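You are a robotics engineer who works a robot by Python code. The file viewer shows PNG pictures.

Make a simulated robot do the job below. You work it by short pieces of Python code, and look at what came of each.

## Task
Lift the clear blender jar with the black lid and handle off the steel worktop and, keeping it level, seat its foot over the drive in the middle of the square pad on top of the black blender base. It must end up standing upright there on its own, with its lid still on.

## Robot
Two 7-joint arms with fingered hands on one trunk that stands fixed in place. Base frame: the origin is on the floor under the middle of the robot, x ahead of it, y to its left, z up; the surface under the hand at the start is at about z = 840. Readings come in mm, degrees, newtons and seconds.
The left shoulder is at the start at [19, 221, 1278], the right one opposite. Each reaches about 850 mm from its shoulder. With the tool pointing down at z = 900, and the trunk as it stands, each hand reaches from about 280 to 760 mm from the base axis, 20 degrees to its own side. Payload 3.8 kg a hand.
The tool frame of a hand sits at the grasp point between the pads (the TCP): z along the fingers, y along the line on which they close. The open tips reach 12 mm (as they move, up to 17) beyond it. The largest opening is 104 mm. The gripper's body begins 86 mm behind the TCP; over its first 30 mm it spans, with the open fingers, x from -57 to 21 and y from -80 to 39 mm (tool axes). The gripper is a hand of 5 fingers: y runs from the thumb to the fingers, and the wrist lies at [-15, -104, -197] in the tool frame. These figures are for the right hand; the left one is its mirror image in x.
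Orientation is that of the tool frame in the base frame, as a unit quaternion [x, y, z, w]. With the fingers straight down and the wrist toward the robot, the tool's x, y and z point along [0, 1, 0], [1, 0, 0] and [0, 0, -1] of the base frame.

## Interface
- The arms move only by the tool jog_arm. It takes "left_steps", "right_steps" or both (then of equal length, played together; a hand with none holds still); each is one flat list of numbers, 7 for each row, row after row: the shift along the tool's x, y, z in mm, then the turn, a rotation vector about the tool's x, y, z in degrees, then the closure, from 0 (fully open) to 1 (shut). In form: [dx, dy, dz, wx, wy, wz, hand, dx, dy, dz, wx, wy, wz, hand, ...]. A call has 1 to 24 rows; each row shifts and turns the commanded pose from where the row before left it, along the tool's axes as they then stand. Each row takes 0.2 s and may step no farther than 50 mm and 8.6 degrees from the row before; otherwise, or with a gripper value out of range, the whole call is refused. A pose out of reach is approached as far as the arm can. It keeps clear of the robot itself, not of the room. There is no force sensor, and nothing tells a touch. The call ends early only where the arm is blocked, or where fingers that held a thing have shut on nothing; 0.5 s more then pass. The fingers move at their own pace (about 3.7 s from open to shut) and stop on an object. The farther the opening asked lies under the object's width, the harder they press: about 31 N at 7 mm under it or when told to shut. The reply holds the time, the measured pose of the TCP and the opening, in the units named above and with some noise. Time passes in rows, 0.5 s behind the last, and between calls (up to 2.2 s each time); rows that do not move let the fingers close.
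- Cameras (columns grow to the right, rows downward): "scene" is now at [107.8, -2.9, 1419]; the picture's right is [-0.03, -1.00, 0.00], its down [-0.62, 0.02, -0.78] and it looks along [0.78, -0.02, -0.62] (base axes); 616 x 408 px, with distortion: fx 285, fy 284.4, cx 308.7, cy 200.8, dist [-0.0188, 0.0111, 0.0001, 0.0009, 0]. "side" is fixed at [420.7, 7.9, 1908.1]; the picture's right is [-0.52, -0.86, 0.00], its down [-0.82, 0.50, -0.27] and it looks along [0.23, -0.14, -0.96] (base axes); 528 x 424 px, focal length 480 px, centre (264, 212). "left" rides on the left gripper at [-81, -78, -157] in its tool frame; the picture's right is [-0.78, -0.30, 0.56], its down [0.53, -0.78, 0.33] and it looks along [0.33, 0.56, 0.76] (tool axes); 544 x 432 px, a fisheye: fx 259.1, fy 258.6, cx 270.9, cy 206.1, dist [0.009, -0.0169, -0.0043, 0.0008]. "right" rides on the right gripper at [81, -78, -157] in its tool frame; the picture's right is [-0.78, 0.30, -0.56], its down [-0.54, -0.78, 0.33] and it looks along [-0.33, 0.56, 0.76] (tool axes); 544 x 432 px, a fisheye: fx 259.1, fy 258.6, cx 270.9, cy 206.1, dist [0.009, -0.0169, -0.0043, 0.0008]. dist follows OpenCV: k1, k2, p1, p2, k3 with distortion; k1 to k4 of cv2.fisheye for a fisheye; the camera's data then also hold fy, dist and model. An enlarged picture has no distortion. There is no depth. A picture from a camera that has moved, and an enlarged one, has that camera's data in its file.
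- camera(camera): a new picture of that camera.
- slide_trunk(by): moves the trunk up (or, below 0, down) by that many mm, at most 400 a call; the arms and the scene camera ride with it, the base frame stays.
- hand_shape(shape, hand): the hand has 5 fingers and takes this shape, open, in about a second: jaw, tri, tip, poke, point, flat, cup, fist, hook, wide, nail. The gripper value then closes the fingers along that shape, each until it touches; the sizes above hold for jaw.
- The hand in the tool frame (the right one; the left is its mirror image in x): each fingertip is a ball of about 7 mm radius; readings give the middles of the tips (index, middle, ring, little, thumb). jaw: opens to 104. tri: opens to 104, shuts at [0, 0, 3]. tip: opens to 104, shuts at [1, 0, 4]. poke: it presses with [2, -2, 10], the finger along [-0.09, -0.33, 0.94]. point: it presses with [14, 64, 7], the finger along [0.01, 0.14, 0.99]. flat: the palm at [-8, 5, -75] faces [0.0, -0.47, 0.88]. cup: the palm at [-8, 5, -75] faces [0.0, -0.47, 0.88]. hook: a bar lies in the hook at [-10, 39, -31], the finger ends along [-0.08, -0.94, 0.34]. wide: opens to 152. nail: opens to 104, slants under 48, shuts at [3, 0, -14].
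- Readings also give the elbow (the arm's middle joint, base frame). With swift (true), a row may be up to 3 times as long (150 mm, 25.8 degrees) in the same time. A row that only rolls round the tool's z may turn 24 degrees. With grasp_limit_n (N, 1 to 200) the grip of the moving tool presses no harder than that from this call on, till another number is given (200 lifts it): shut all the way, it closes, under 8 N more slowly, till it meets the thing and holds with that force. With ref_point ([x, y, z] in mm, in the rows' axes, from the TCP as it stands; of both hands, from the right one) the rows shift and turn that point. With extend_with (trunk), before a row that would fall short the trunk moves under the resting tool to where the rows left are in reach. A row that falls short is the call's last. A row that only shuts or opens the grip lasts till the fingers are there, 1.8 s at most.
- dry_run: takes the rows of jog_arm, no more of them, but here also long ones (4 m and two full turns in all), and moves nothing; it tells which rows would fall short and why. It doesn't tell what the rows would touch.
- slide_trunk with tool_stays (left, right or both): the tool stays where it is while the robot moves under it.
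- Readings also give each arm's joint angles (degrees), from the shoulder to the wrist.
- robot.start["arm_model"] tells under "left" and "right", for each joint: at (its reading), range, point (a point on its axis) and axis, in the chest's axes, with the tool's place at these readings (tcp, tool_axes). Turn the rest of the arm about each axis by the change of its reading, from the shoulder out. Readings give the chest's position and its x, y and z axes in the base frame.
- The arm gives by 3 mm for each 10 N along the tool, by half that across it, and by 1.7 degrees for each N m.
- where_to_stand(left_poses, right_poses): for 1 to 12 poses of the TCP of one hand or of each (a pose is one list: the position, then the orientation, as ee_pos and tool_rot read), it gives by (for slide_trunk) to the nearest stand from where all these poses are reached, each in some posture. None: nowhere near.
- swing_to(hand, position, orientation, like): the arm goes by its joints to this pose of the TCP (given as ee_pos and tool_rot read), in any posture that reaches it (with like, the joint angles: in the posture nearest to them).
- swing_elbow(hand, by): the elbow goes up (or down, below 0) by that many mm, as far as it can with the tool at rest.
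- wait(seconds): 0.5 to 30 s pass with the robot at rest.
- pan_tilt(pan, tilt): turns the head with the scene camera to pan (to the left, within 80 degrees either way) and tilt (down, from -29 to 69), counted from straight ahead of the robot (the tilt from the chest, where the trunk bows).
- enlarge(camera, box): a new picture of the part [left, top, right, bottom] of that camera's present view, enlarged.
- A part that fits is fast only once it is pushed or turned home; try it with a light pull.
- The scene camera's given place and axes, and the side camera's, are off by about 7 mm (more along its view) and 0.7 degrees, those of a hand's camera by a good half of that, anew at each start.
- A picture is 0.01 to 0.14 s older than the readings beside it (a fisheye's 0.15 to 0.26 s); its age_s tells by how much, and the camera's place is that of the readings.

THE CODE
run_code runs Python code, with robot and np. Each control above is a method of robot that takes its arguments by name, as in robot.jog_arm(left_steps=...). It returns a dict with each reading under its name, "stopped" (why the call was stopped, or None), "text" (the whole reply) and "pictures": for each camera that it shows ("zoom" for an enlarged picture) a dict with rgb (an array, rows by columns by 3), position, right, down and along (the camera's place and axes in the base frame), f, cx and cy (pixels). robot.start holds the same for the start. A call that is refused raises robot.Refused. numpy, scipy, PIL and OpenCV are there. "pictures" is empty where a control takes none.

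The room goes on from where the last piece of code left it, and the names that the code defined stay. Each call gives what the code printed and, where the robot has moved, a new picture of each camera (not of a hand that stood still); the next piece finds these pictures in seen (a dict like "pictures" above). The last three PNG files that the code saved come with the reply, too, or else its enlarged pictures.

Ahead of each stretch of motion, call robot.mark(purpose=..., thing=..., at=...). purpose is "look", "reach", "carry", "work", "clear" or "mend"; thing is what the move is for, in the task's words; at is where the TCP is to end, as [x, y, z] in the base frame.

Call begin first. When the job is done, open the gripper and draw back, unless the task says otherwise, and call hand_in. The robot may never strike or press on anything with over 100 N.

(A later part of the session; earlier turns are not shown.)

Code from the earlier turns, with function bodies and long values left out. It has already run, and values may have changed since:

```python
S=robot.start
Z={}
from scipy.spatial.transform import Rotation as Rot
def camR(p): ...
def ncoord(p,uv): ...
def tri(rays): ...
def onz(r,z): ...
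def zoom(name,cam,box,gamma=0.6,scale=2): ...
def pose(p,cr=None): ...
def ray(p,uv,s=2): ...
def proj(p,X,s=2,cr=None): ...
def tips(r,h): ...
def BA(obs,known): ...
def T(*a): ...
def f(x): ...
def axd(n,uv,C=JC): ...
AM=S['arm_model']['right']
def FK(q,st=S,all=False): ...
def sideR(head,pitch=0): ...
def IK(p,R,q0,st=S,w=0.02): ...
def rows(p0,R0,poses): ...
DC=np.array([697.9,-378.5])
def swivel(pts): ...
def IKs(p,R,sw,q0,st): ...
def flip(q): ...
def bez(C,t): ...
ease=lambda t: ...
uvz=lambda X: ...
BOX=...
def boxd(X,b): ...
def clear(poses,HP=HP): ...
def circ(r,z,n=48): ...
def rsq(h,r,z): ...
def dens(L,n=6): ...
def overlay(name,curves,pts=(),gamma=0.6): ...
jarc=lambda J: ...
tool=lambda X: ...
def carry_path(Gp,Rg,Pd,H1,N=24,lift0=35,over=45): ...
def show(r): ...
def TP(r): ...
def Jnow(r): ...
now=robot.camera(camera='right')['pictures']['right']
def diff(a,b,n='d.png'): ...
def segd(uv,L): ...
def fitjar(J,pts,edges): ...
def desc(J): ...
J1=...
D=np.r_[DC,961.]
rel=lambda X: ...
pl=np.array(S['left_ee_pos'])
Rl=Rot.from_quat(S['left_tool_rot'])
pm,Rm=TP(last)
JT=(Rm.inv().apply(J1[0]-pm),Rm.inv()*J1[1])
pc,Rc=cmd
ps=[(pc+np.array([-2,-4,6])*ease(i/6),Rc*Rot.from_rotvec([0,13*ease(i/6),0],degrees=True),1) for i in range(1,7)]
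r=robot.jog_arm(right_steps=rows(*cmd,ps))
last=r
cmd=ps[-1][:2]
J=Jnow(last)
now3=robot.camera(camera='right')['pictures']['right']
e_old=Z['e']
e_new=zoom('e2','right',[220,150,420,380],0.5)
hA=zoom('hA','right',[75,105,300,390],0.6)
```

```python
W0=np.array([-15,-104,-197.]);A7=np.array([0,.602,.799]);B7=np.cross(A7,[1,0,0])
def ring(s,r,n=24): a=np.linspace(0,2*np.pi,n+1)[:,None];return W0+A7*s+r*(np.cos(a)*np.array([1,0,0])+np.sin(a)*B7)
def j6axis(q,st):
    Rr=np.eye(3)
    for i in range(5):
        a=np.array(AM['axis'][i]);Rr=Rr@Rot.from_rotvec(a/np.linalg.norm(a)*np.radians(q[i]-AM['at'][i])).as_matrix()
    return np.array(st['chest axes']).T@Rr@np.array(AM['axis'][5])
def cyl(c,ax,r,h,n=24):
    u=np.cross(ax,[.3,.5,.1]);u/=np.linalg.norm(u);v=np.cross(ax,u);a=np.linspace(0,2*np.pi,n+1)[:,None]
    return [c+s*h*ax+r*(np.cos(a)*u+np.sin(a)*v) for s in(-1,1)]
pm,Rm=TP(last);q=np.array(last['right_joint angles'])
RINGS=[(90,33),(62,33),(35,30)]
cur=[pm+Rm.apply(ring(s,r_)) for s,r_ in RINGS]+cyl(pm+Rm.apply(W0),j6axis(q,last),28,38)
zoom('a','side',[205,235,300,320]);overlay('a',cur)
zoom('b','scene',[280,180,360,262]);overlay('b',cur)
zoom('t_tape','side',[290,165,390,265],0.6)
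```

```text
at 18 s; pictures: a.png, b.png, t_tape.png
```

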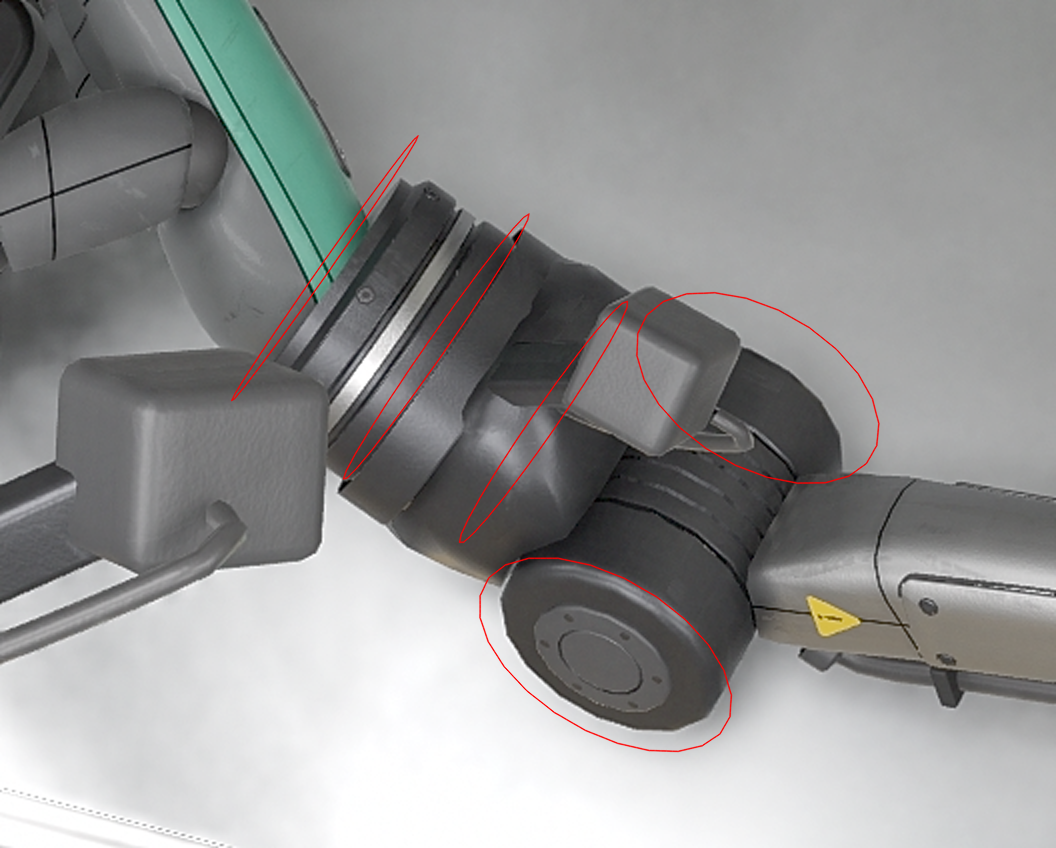

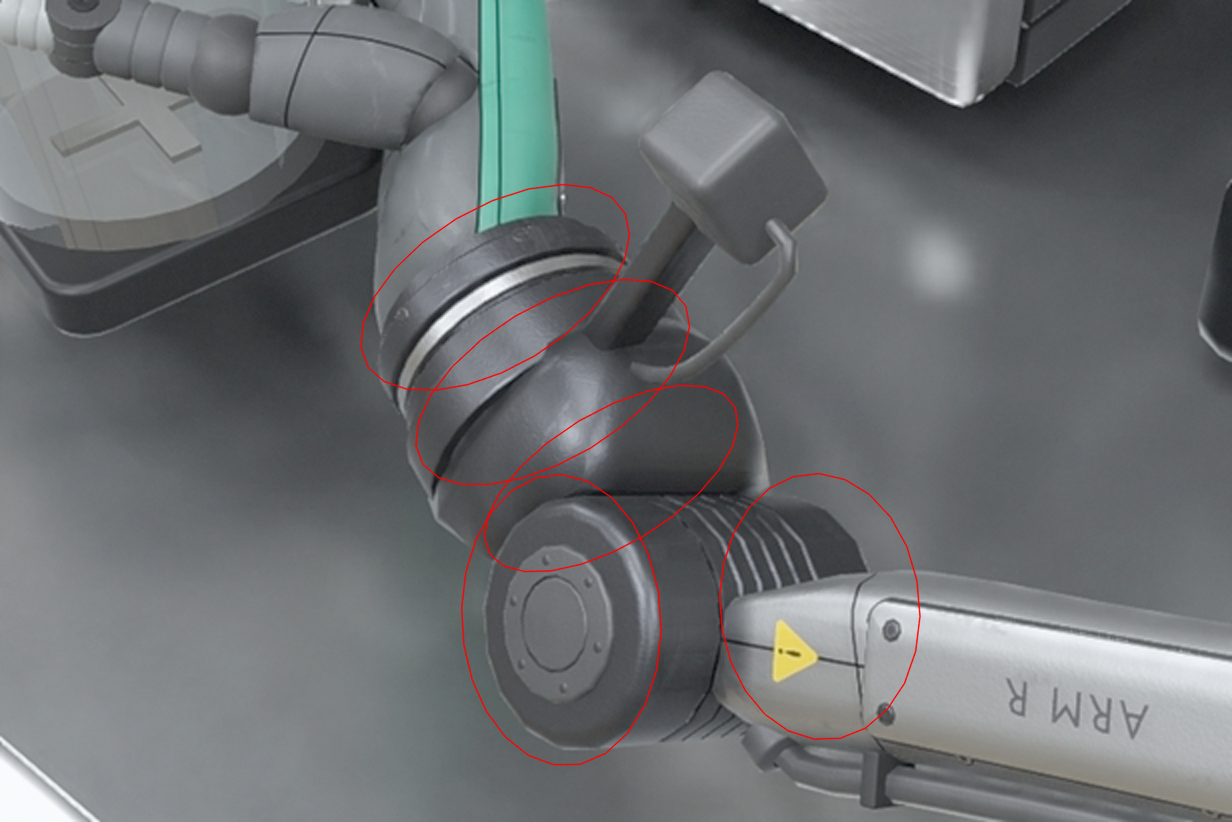

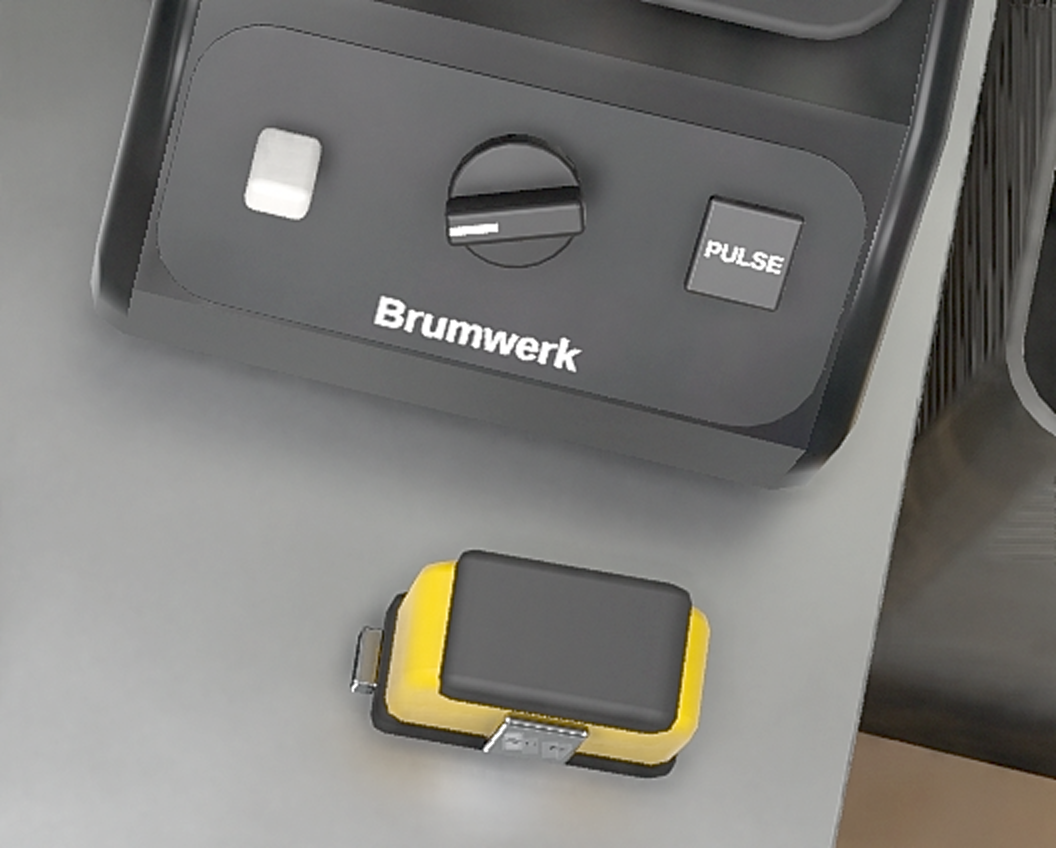

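```python
RINGS=[(84,32),(70,32),(58,33),(42,36),(28,32)]
EDGE=dens(np.array([[-50,58,-19],[-52,38,-52],[-51,35.7,-68],[-55,25.5,-75],[-58,19,-80],[-56,-2,-94],[-51,-19,-106],[-47,-50,-128.]]),8)
# refine the jar's place in the hand from the last pictures
zoom('a','side',[95,170,255,300]);zoom('b','scene',[195,100,365,260])
J2=fitjar(Jnow(last),[('a','knob',(242,342),1),('b','cross',(578,476),.3)],
 [('a',0,[(305,112),(243,123),(181,152),(128,190),(86,245),(56,305),(41,370),(44,437),(370,119),(425,142)]),('a',4,[(515,643),(555,663)]),('f',4,[(420,320),(520,378),(520,535),(480,590)]),
  ('b',0,[(318,147),(430,180),(540,158)]),('b',3,[(600,568),(680,532),(510,541)])])
desc(J2)
pm,Rm=TP(last);JT=(Rm.inv().apply(J2[0]-pm),Rm.inv()*J2[1]);print(JT[0],JT[1].apply([0,0,100]))
def tcp_for(J): R=J[1]*JT[1].inv();return J[0]-R.apply(JT[0]),R
U=np.array([1,-1,0])/2**.5;V=np.array([1,1,0])/2**.5
PADZ=960.5
def seat(lat,back=0,yaw=44,dz=0):
    R=Rot.from_rotvec(np.cross([0,0,1],V)*lat+np.cross([0,0,1],U)*back,degrees=True)
    piv=np.r_[DC,PADZ]+46*V+(44*U if back>0 else 0*U)
    return piv+R.apply(np.r_[DC,PADZ]-piv)+[0,0,dz],R*Rot.from_euler('z',yaw,degrees=True)
d0=uvz(D)
rb=lambda a,b:(list(d0+a),list(d0+b))
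OB={'pFR':rb([-64,-64,-1],[-50,-50,16.3]),'pFL':rb([-64,50,-1],[-50,64,16.3]),'pBL':rb([50,50,-1],[64,64,16.3]),'pBR':rb([50,-64,-1],[64,-50,16.3]),'pad':rb([-79,-79,-10],[79,79,-.5]),'top':rb([-105,-100,-100],[110,100,-6]),'dial':rb([-152,-19,-40],[-120,19,-12]),'btn':rb([-152,-75,-100],[-105,70,-17]),'front':rb([-195,-100,-120],[-150,100,-36]),'tape':([503,148,840],[553,238,910]),'bar':rb([83,-100,170],[110,100,220]),'mw':BOX['mw'],'mwh':BOX['mwh'],'mwk':BOX['mwk'],'table':BOX['table']}
def walld(X):
    r_=uvz(X)-d0;b=10+(r_[:,2]+4)*.356
    return np.sqrt((np.maximum(0,b-r_[:,0])*.94)**2+np.maximum(0,np.abs(np.abs(r_[:,1])-95.5)-3.5)**2+np.maximum(0,r_[:,2]-182)**2)
def check(poses,q):
    res={}
    for p,R,g in poses:
        q,e=IK(p,R,q,last)
        hand=np.concatenate([p+R.apply(EDGE)]+[p+R.apply(ring(*x)) for x in RINGS]+cyl(p+R.apply(W0),j6axis(q,last),26,38))
        J=(p+R.apply(JT[0]),R*JT[1]);c=jarc(J);jar=np.concatenate([dens(x,4) for x in c[:5]]);hd=dens(c[5],8)
        for k,b in OB.items():
            for nm,val in (('hand',boxd(hand,b).min()),('jar',min(boxd(jar,b).min(),boxd(hd,b).min()-9))):
                res[nm,k]=min(res.get((nm,k),1e9),val)
        res['jar','wall']=min(res.get(('jar','wall'),1e9),walld(jar).min(),walld(hd).min()-9)
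        res['fing','wall']=min(res.get(('fing','wall'),1e9),walld(p+R.apply([[-10,63,-42],[-10,64,-15],[-28,60,-18],[-28,57,-43],[-43,58,-19]])).min()-9)
        res['open','wall']=min(res.get(('open','wall'),1e9),walld(p+R.apply([[-10,72,-55],[-10,84,-32],[-28,80,-36],[-28,84,-18],[-46,78,-38]])).min()-9)
        res['jar','left']=min(res.get(('jar','left'),1e9),np.linalg.norm(np.r_[jar,hd][:,None]-tips(last,'left')[None],axis=2).min()-16)
        res['ik','err']=min(res.get(('ik','err'),0),-e)
    print({'-'.join(k):round(float(v),1) for k,v in res.items() if v<45},q)
    return q
def carry(Ja,Jb,N):
    out=[];ya=Ja[1].as_euler('ZYX',degrees=True)[0];yb=Jb[1].as_euler('ZYX',degrees=True)[0]
    tilt=(Ja[1]*Rot.from_euler('z',-ya,degrees=True)).as_rotvec()
    def at(t):
        p=bez([Ja[0],Ja[0]+[-90,-120,0],Jb[0]-215*U,Jb[0]],t)
        p[2]=Ja[0][2]+(Jb[0][2]-Ja[0][2])*np.sin(np.pi/2*min(1,t/0.6))
        return p,Rot.from_rotvec(tilt*(1-min(1,t/0.12)))*Rot.from_euler('z',ya+(yb-ya)*(ease(t)*.45+.55*t*t),degrees=True)
    return at
Jover=(np.r_[DC,PADZ+36]-12*U,Rot.from_euler('z',45,degrees=True))
at=carry(J2,Jover,0)
path=[(*tcp_for(at(t)),1) for t in np.linspace(0,1,41)[1:]]
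q=np.array(last['right_joint angles'])
for k in range(0,40,5): q=check(path[k:k+5],q)
for lat,back in ((0,0),(4,0),(5,0),(6,0),(7,0)):
    print(lat,back,end=' ');check([(*tcp_for(seat(lat,back)),1)],q)
print(robot.dry_run(right_steps=rows(*cmd,path[1::2]+[(*tcp_for(seat(6)),1)]))['text'])
```

```text
rms 2.207230422555598
foot [687.   70.9 876.4] tilt 8.9 toward 67 handle 116.4 foot z range 866.9 885.9
[-95.1   2.2 -19.7] [92.9 -1.2 37. ]
{'hand-table': 35.5, 'jar-table': 36.7, 'jar-left': 28.8, 'ik-err': -0.0} [  65.2   24.3  -97.1   71.6  -71.5  -52.5 -112.8]
{'jar-left': 23.0, 'ik-err': -0.0} [  65.4   36.7  -94.9   89.7  -64.   -56.2 -124.6]
{'ik-err': -0.0} [  64.9   45.7  -93.1  102.1  -57.1  -62.9 -134.1]
{'ik-err': -0.0} [  63.8   51.5  -91.2  109.1  -51.9  -71.4 -141.1]
{'ik-err': -0.0} [  62.6   53.9  -89.3  110.3  -47.9  -80.1 -145.3]
{'jar-pFL': 44.5, 'jar-pad': 38.0, 'jar-top': 41.5, 'ik-err': -0.0} [  62.1   53.4  -87.   105.9  -43.9  -86.8 -147.8]
{'jar-pFR': 23.5, 'jar-pFL': 19.2, 'jar-pad': 36.0, 'jar-top': 41.5, 'ik-err': -0.0} [  63.    49.9  -84.2   95.6  -39.7  -90.  -149.1]
{'hand-pFR': 30.0, 'jar-pFR': 19.3, 'jar-pFL': 19.2, 'jar-pBL': 27.0, 'jar-pBR': 27.0, 'hand-pad': 44.9, 'jar-pad': 36.0, 'jar-top': 41.5, 'hand-front': 44.8, 'jar-bar': 29.4, 'fing-wall': 39.2, 'open-wall': 19.5, 'ik-err': -0.0} [  65.4   42.2  -81.6   76.7  -36.4  -88.2 -148.9]
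0 0 {'hand-pFR': 0.0, 'jar-pFR': 9.2, 'jar-pFL': 9.2, 'jar-pBL': 9.2, 'hand-pBR': 39.0, 'jar-pBR': 9.2, 'hand-pad': 8.8, 'jar-pad': 0.0, 'hand-top': 13.0, 'jar-top': 5.5, 'hand-dial': 8.9, 'hand-btn': 12.0, 'hand-front': 7.0, 'hand-tape': 14.9, 'jar-bar': 12.7, 'jar-wall': 22.7, 'fing-wall': 25.6, 'open-wall': 3.0, 'ik-err': -0.0} [  63.5   37.8  -82.5   67.6  -37.6  -86.7 -144. ]
4 0 {'hand-pFR': 0.7, 'jar-pFR': 9.4, 'jar-pFL': 8.5, 'jar-pBL': 8.5, 'hand-pBR': 43.8, 'jar-pBR': 9.4, 'hand-pad': 15.1, 'jar-pad': 0.0, 'hand-top': 18.6, 'jar-top': 5.4, 'hand-dial': 13.3, 'hand-btn': 17.3, 'hand-front': 11.0, 'hand-tape': 19.9, 'jar-bar': 12.7, 'jar-wall': 21.6, 'fing-wall': 31.5, 'open-wall': 7.9, 'ik-err': -0.0} [  64.5   38.1  -83.4   68.2  -37.4  -86.  -148.1]
5 0 {'hand-pFR': 2.3, 'jar-pFR': 9.4, 'jar-pFL': 8.4, 'jar-pBL': 8.4, 'jar-pBR': 9.5, 'hand-pad': 16.7, 'jar-pad': 0.0, 'hand-top': 19.9, 'jar-top': 5.4, 'hand-dial': 14.4, 'hand-btn': 18.6, 'hand-front': 12.1, 'hand-tape': 21.1, 'jar-bar': 12.7, 'jar-wall': 21.3, 'fing-wall': 32.9, 'open-wall': 9.0, 'ik-err': -0.0} [  64.7   38.2  -83.6   68.4  -37.4  -85.8 -149.2]
6 0 {'hand-pFR': 4.0, 'jar-pFR': 9.5, 'jar-pFL': 8.2, 'jar-pBL': 8.2, 'jar-pBR': 9.6, 'hand-pad': 18.2, 'jar-pad': 0.0, 'hand-top': 21.3, 'jar-top': 5.4, 'hand-dial': 15.5, 'hand-btn': 20.0, 'hand-front': 13.3, 'hand-tape': 22.4, 'jar-bar': 12.7, 'jar-wall': 21.0, 'fing-wall': 34.1, 'open-wall': 10.1, 'ik-err': -0.0} [  65.    38.3  -83.8   68.5  -37.3  -85.6 -150.2]
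7 0 {'hand-pFR': 5.6, 'jar-pFR': 9.7, 'jar-pFL': 8.0, 'jar-pBL': 8.1, 'jar-pBR': 9.7, 'hand-pad': 19.7, 'jar-pad': 0.0, 'hand-top': 22.7, 'jar-top': 5.3, 'hand-dial': 16.7, 'hand-btn': 21.2, 'hand-front': 14.5, 'hand-tape': 23.6, 'jar-bar': 12.7, 'jar-mw': 42.5, 'jar-wall': 20.8, 'fing-wall': 35.2, 'open-wall': 11.3, 'ik-err': -0.0} [  65.2   38.3  -84.    68.6  -37.2  -85.4 -151.2]
every row is in reach
right fingertips at the last pose, as now bent (base frame): [[681.0, -426.0, 1072.0], [687.0, -428.0, 1056.0], [689.0, -428.0, 1038.0], [674.0, -428.0, 1019.0], [701.0, -315.0, 1058.0]]
at 18 s; pictures: scene, side, a.png, b.png
```

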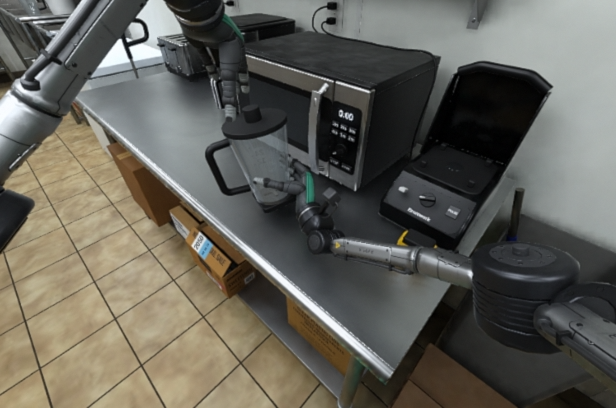

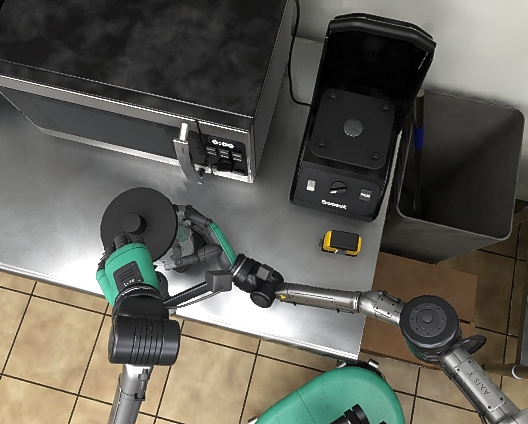

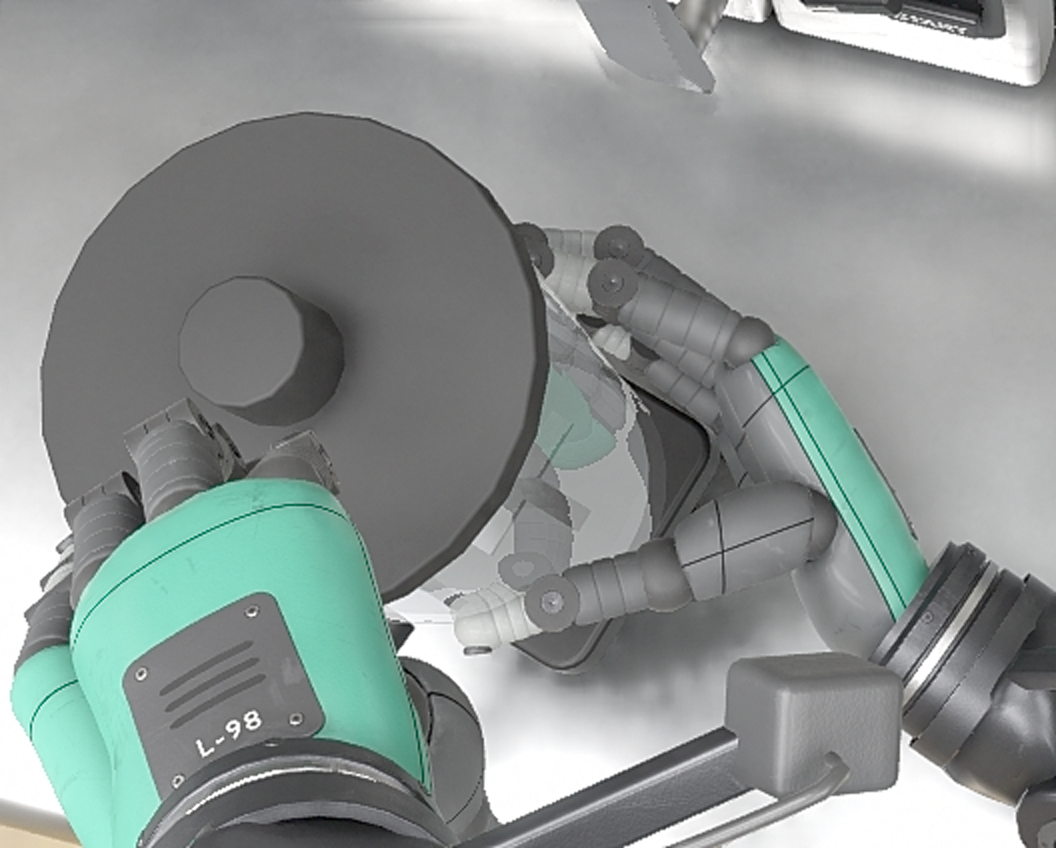

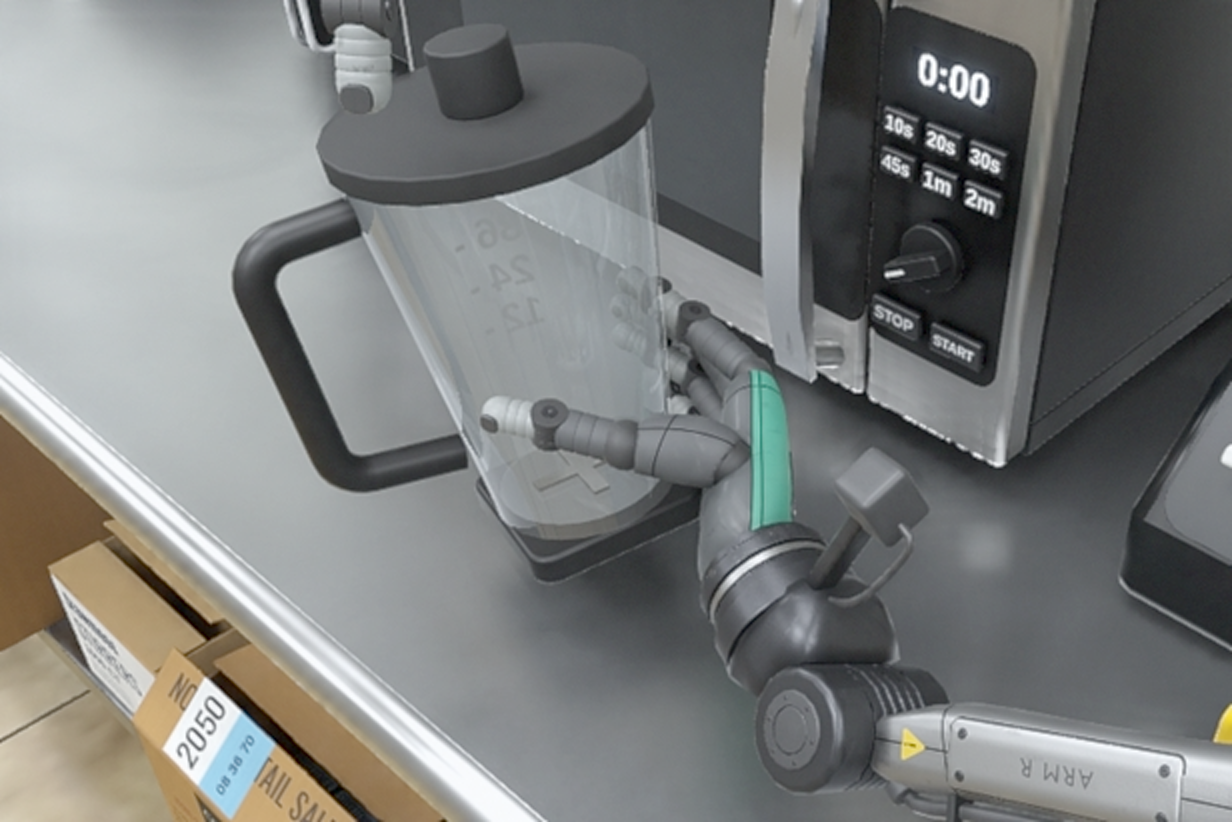

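```python
def carry(Ja,Jb):
    ya=Ja[1].as_euler('ZYX',degrees=True)[0];yb=Jb[1].as_euler('ZYX',degrees=True)[0]
    tilt=(Ja[1]*Rot.from_euler('z',-ya,degrees=True)).as_rotvec()
    def at(t):
        p=bez([Ja[0],Ja[0]+[-80,-130,0],Jb[0]-215*U,Jb[0]],t)
        p[2]=Ja[0][2]+(Jb[0][2]-Ja[0][2])*np.sin(np.pi/2*min(1,t/0.72))
        return p,Rot.from_rotvec(tilt*(1-min(1,t/0.14)))*Rot.from_euler('z',ya+(yb-ya)*(ease(t)*.45+.55*t*t),degrees=True)
    return at
at=carry(J2,Jover)
robot.mark(purpose="carry",thing="clear blender jar",at=[float(v) for v in tcp_for(seat(6))[0]])
off=cmd[0]-pm
ps=[(tcp_for(at(.14*ease(i/8)))[0]+off*(1-ease(i/8)),tcp_for(at(.14*ease(i/8)))[1],1) for i in range(1,9)]
check(ps,np.array(last['right_joint angles']))
r=robot.jog_arm(right_steps=rows(*cmd,ps));last=r;cmd=ps[-1][:2];show(r)
J=Jnow(last);desc(J)
e3=zoom('e3','right',[220,150,420,380],0.5);hB=zoom('hB','right',[75,105,300,390],0.6)
zoom('b','scene',[205,90,375,260]);overlay('b',jarc(J),tips(last,'right'))
diff(e_new['rgb'],e3['rgb'],'d2.png');diff(hA['rgb'],hB['rgb'],'d.png')
```

```text
{'hand-table': 34.7, 'jar-table': 29.1, 'jar-left': 33.2, 'ik-err': -0.0} [  65.    25.4  -97.2   72.1  -71.7  -52.9 -112.5]
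clock: 20.1
right_ee_pos: [646.8, -0.3, 1007.6]
right_tool_rot: [0.488, 0.279, 0.713, -0.42]
right_grip_width: 100.7
right_shape: wide
right_fingertips: [[4.9, 57.5, 3.2], [-12.5, 57.6, 3.9], [-29.2, 58.2, 0.8], [-43.0, 58.2, -19.5], [-2.8, -54.9, 2.9]]
right_joint angles: [64.5, 25.6, -96.3, 72.4, -71.8, -52.5, -113.1]
right_elbow: [271.5, -321.2, 1073.8]
right joints allow a turn about the tool's z of: [140.0, -50.0]
chest position: [-6.9, -0.2, 1217.6] None
foot [656.   13.7 911.9] tilt 0.1 toward 60 handle 113.9 foot z range 911.8 912.1
at 20 s; pictures: scene, right, side, b.png, d2.png, d.png
```

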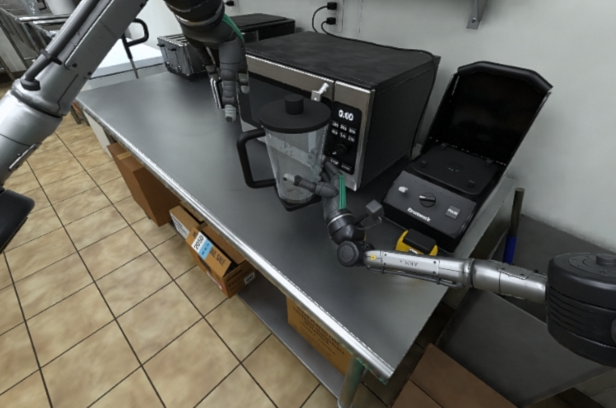

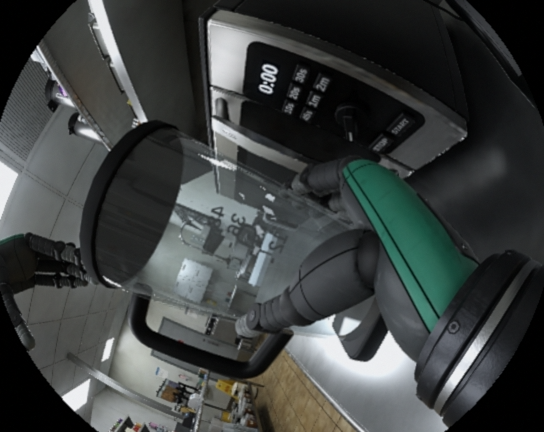

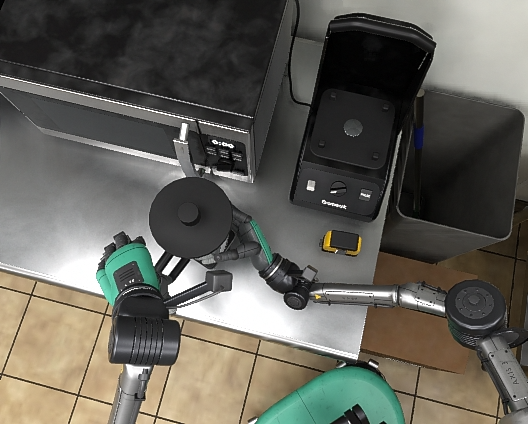

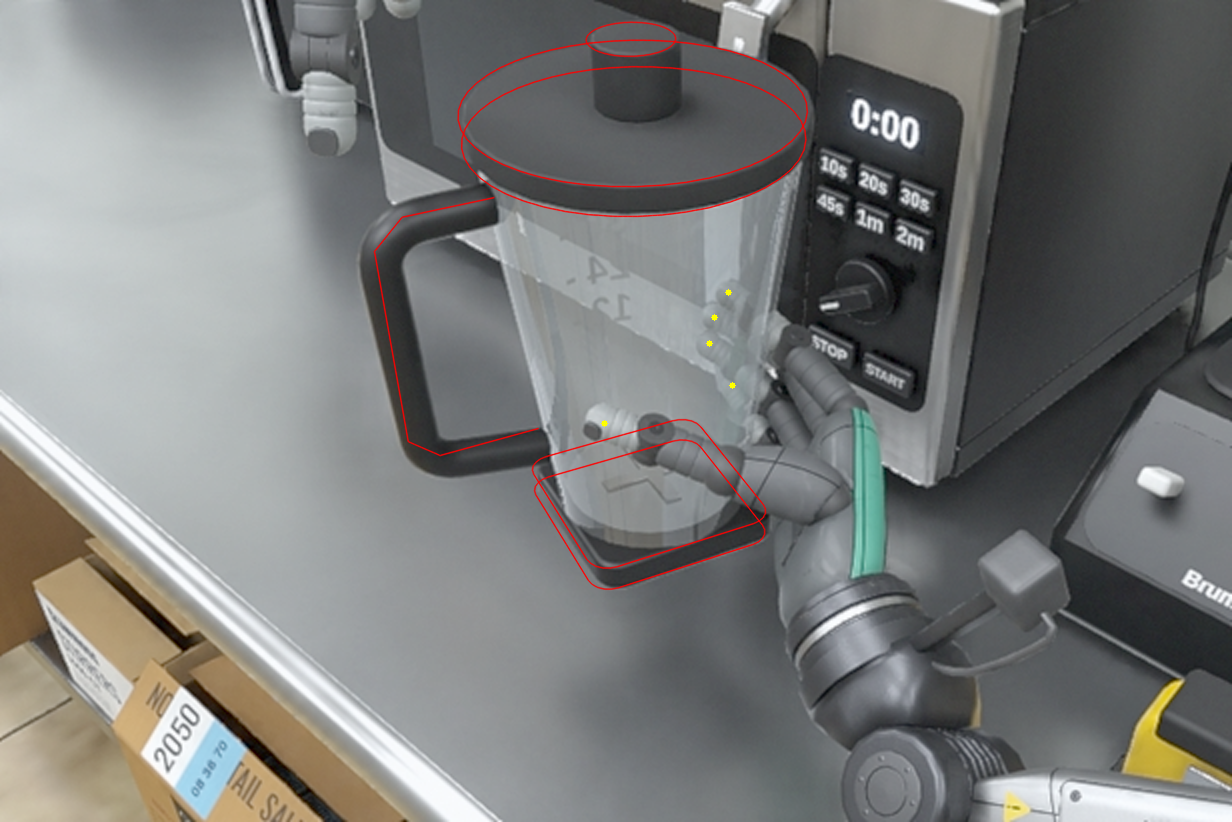

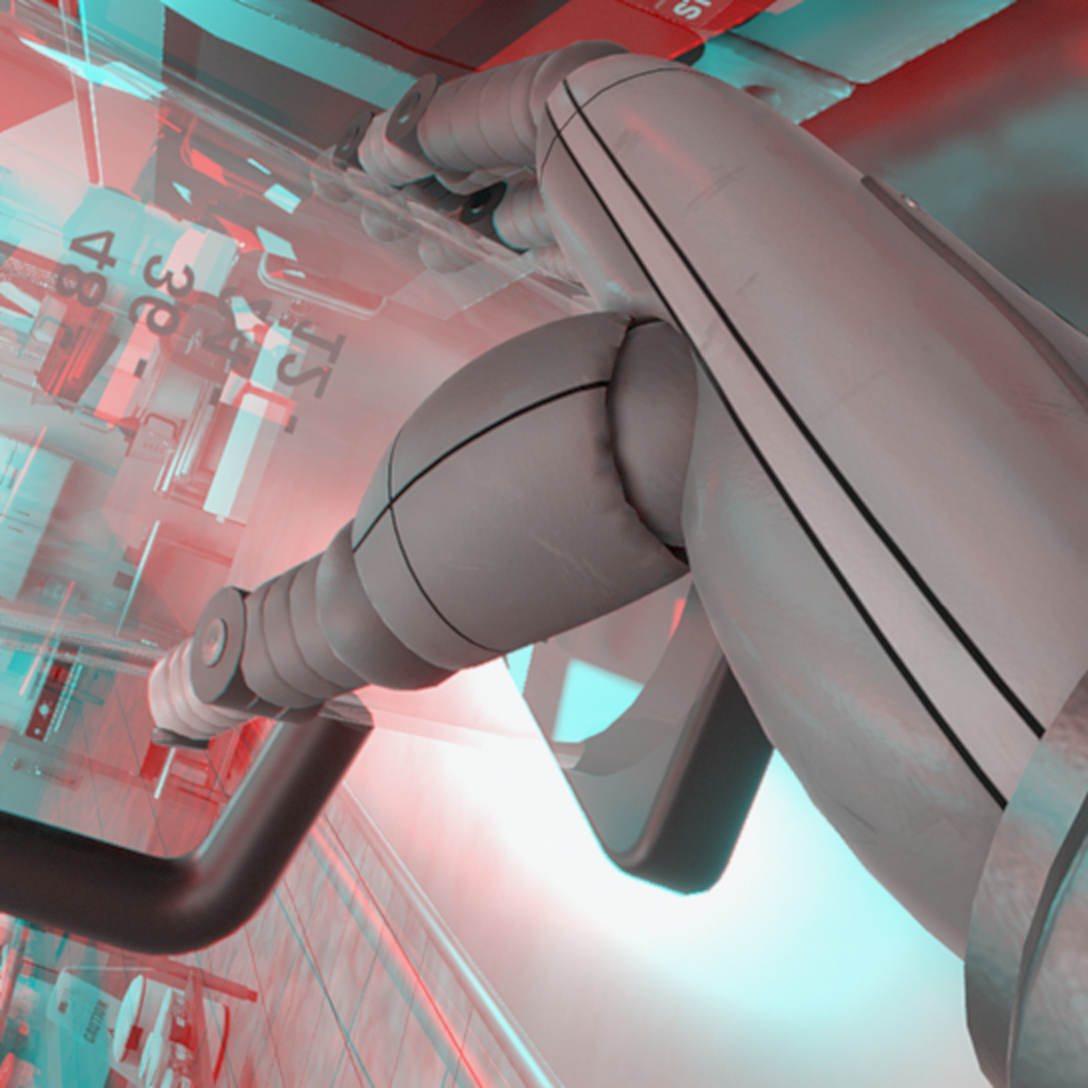

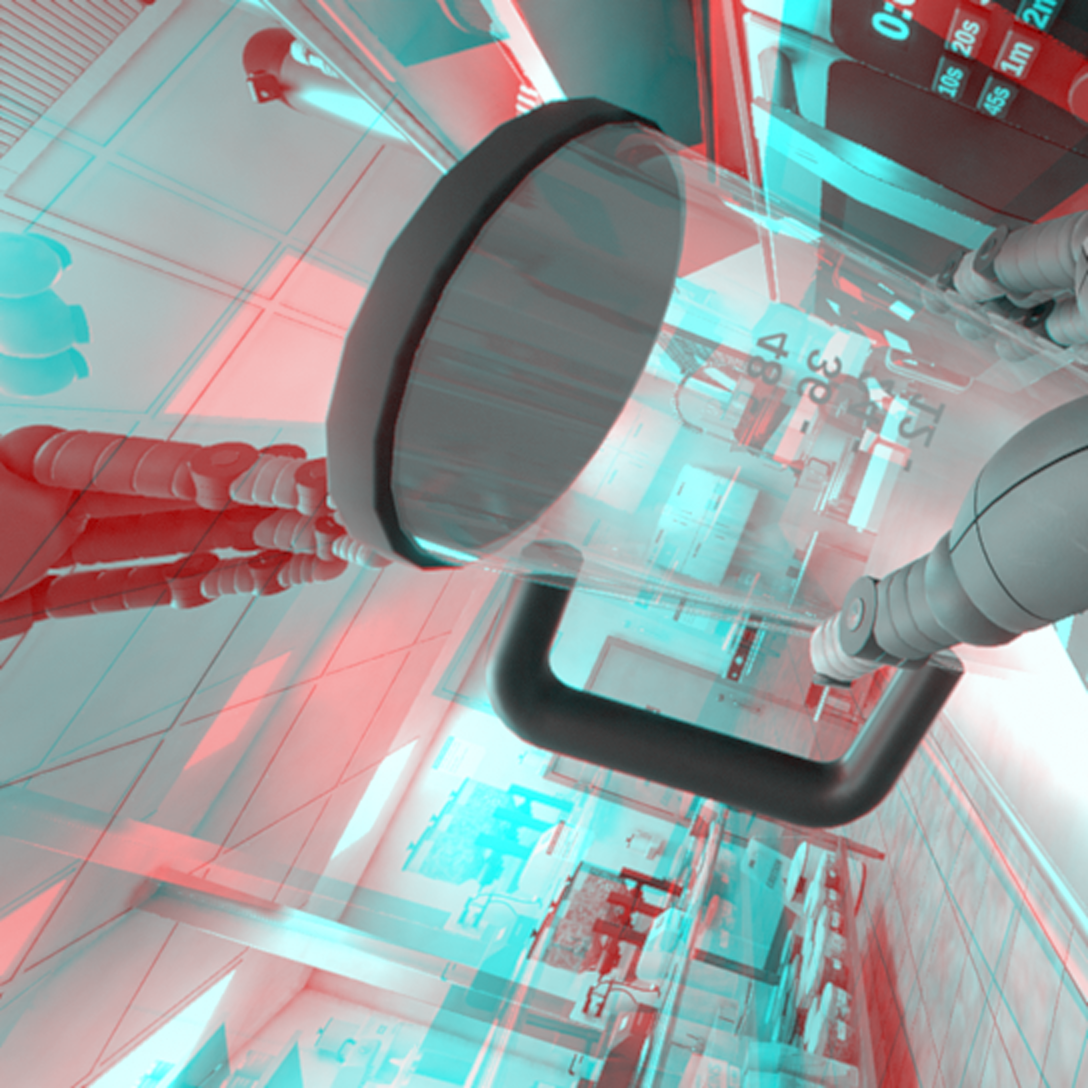

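```python
ps=[(*tcp_for(at(.14+.86*ease(i/21))),1) for i in range(1,22)]
st=rows(*cmd,ps);a=np.array(st).reshape(-1,7);print(np.linalg.norm(a[:,:3],axis=1).max(),np.linalg.norm(a[:,3:6],axis=1).max())
check(ps,np.array(last['right_joint angles']))
txt=robot.dry_run(right_steps=st)['text'];print(txt);assert txt.startswith('every')
r=robot.jog_arm(right_steps=st);last=r;cmd=ps[-1][:2];show(r)
J=Jnow(last);desc(J);print(rel(J[0]))
def padc():
    o=[D+circ(19,0)];Rz=Rot.from_euler('z',45,degrees=True)
    for a in(-57,57):
        for b in(-57,57): o.append(D+a*U+b*V+Rz.apply(rsq(7,3,16)))
    o.append(D+Rz.apply(rsq(78,22,-1)));return o
e4=zoom('e4','right',[220,150,420,380],0.5);overlay('e4',jarc(J)+padc(),gamma=.5)
zoom('a','side',[275,35,425,190]);overlay('a',jarc(J)+padc(),gamma=.5)
zoom('b','scene',[375,35,535,225]);overlay('b',jarc(J)+padc(),gamma=.5)
```

```text
28.45605711838171 6.09102177854565
{'hand-pFR': 30.0, 'jar-pFR': 19.4, 'jar-pFL': 19.2, 'jar-pBL': 27.0, 'jar-pBR': 27.0, 'hand-pad': 44.9, 'jar-pad': 36.0, 'jar-top': 41.5, 'hand-front': 44.9, 'jar-bar': 29.4, 'hand-table': 40.6, 'fing-wall': 39.2, 'open-wall': 19.5, 'jar-left': 31.5, 'ik-err': -0.0} [  64.8   42.1  -80.7   76.7  -37.   -88.  -149.2]
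every row is in reach
right fingertips at the last pose, as now bent (base frame): [[666.0, -425.0, 1098.0], [673.0, -426.0, 1082.0], [676.0, -426.0, 1065.0], [662.0, -424.0, 1044.0], [685.0, -314.0, 1092.0]]
clock: 24.8
right_ee_pos: [673.4, -368.0, 1092.7]
right_tool_rot: [0.563, -0.045, 0.823, 0.056]
right_grip_width: 100.7
right_shape: wide
right_fingertips: [[5.1, 57.4, 3.1], [-13.6, 58.3, 5.5], [-28.7, 57.0, 0.9], [-43.0, 58.2, -19.5], [-1.4, -55.6, 1.5]]
right_joint angles: [65.2, 42.5, -81.1, 77.2, -36.2, -87.8, -149.7]
right_elbow: [237.2, -395.1, 1106.7]
right joints allow a turn about the tool's z of: [360.0, -50.0]
chest position: [-6.8, -1.7, 1218.1] None
foot [ 689.1 -371.4  996.9] tilt 0.5 toward -2 handle 45.2 foot z range 996.3 997.5
[-11.2  -1.2  35.9]
at 25 s; pictures: scene, right, side, e4.png, a.png, b.png
```

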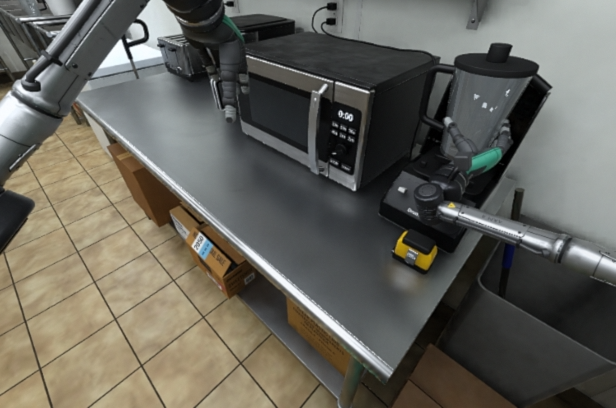

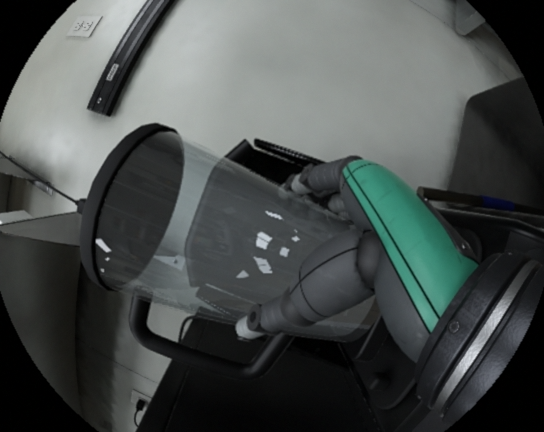

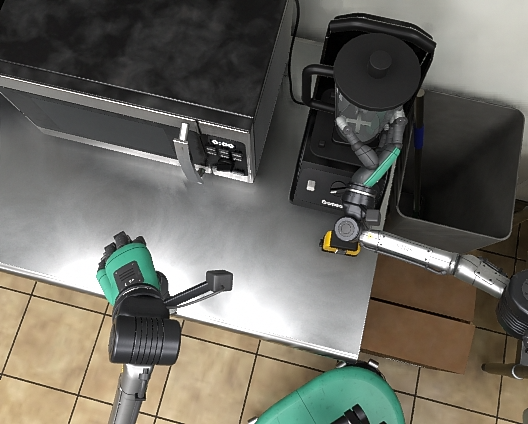

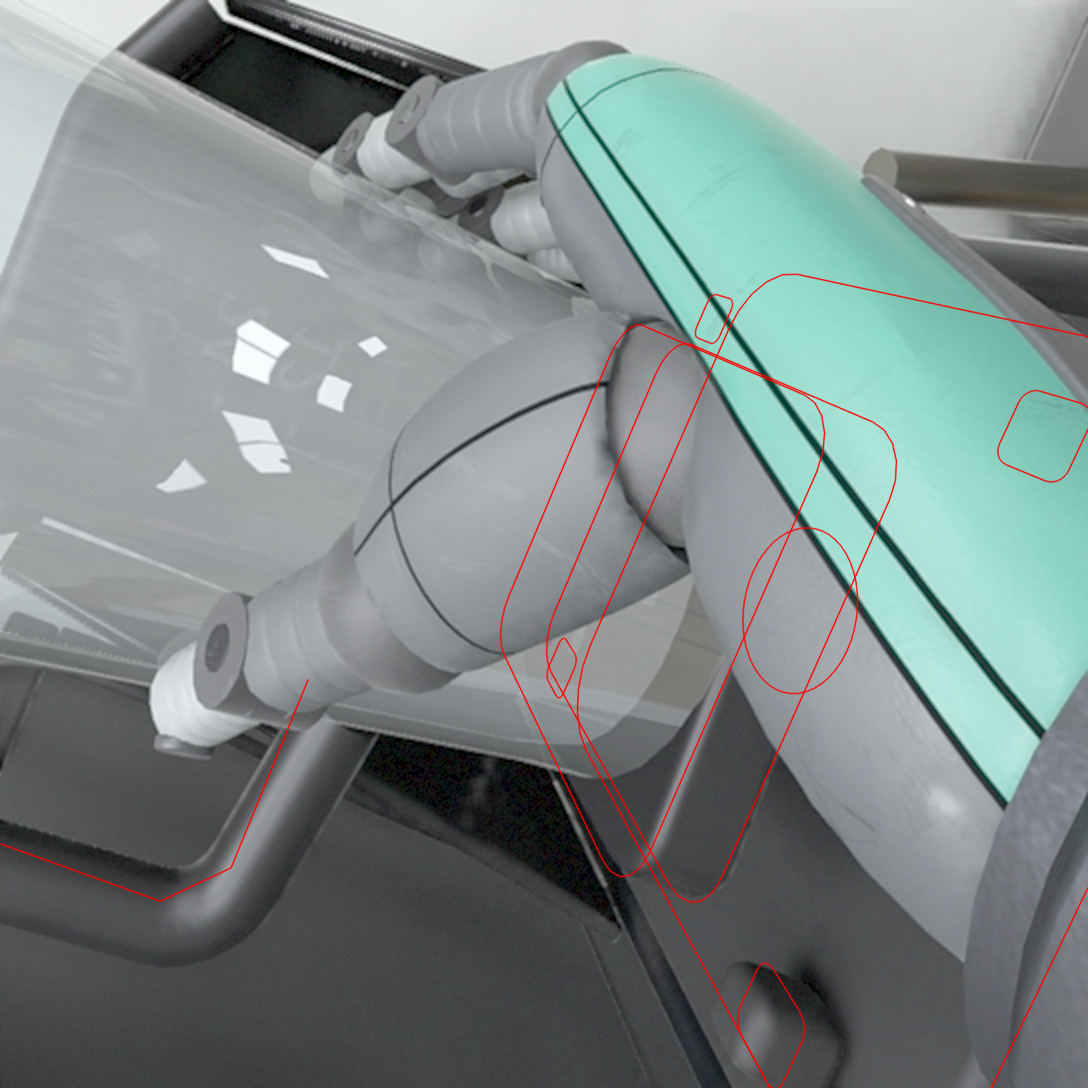

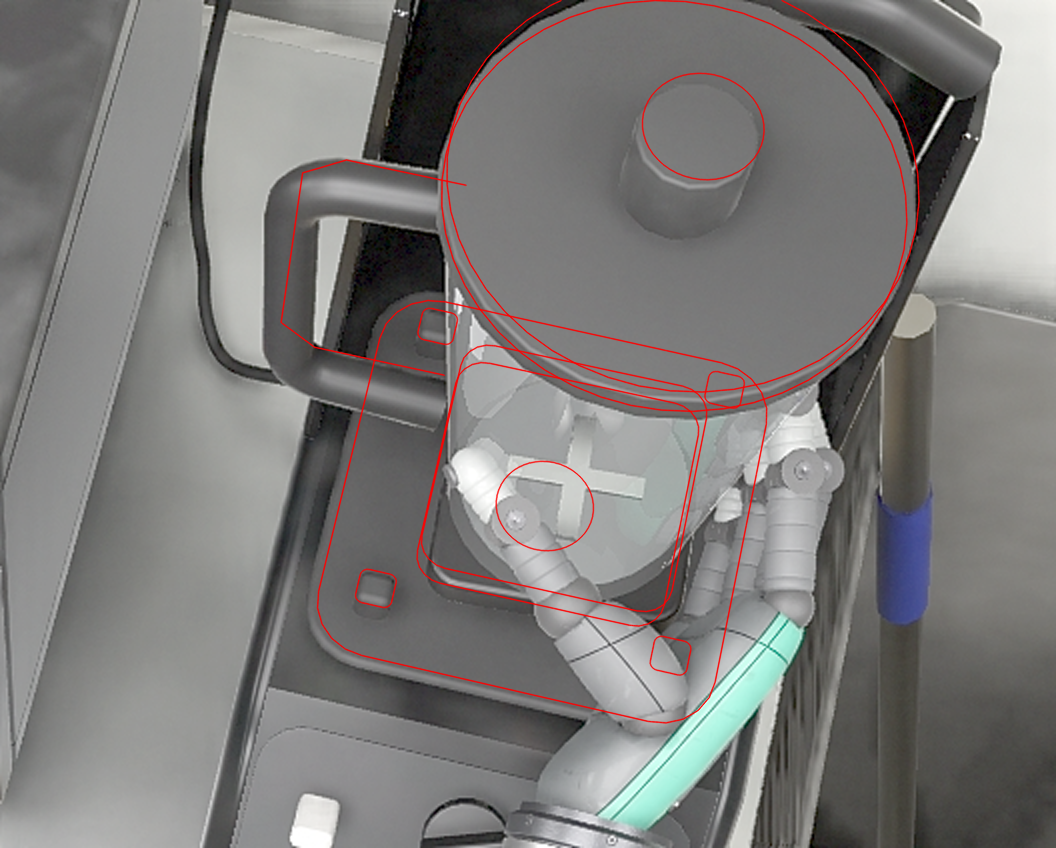

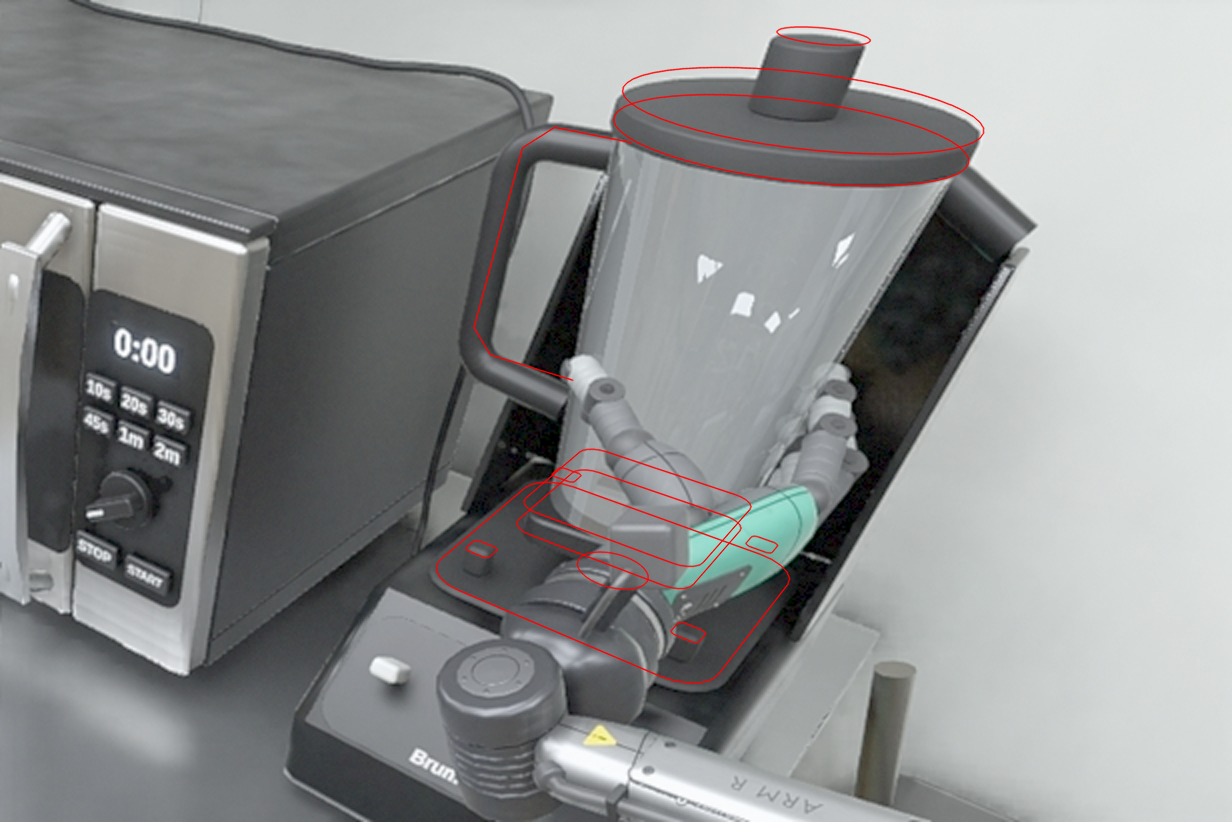

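```python
zoom('a','side',[300,85,400,170],.5)
zoom('a2','side',[300,25,425,125],.5)
zoom('b','scene',[405,130,500,200],.5)
```

```text
at 25 s; pictures: a.png, a2.png, b.png
```

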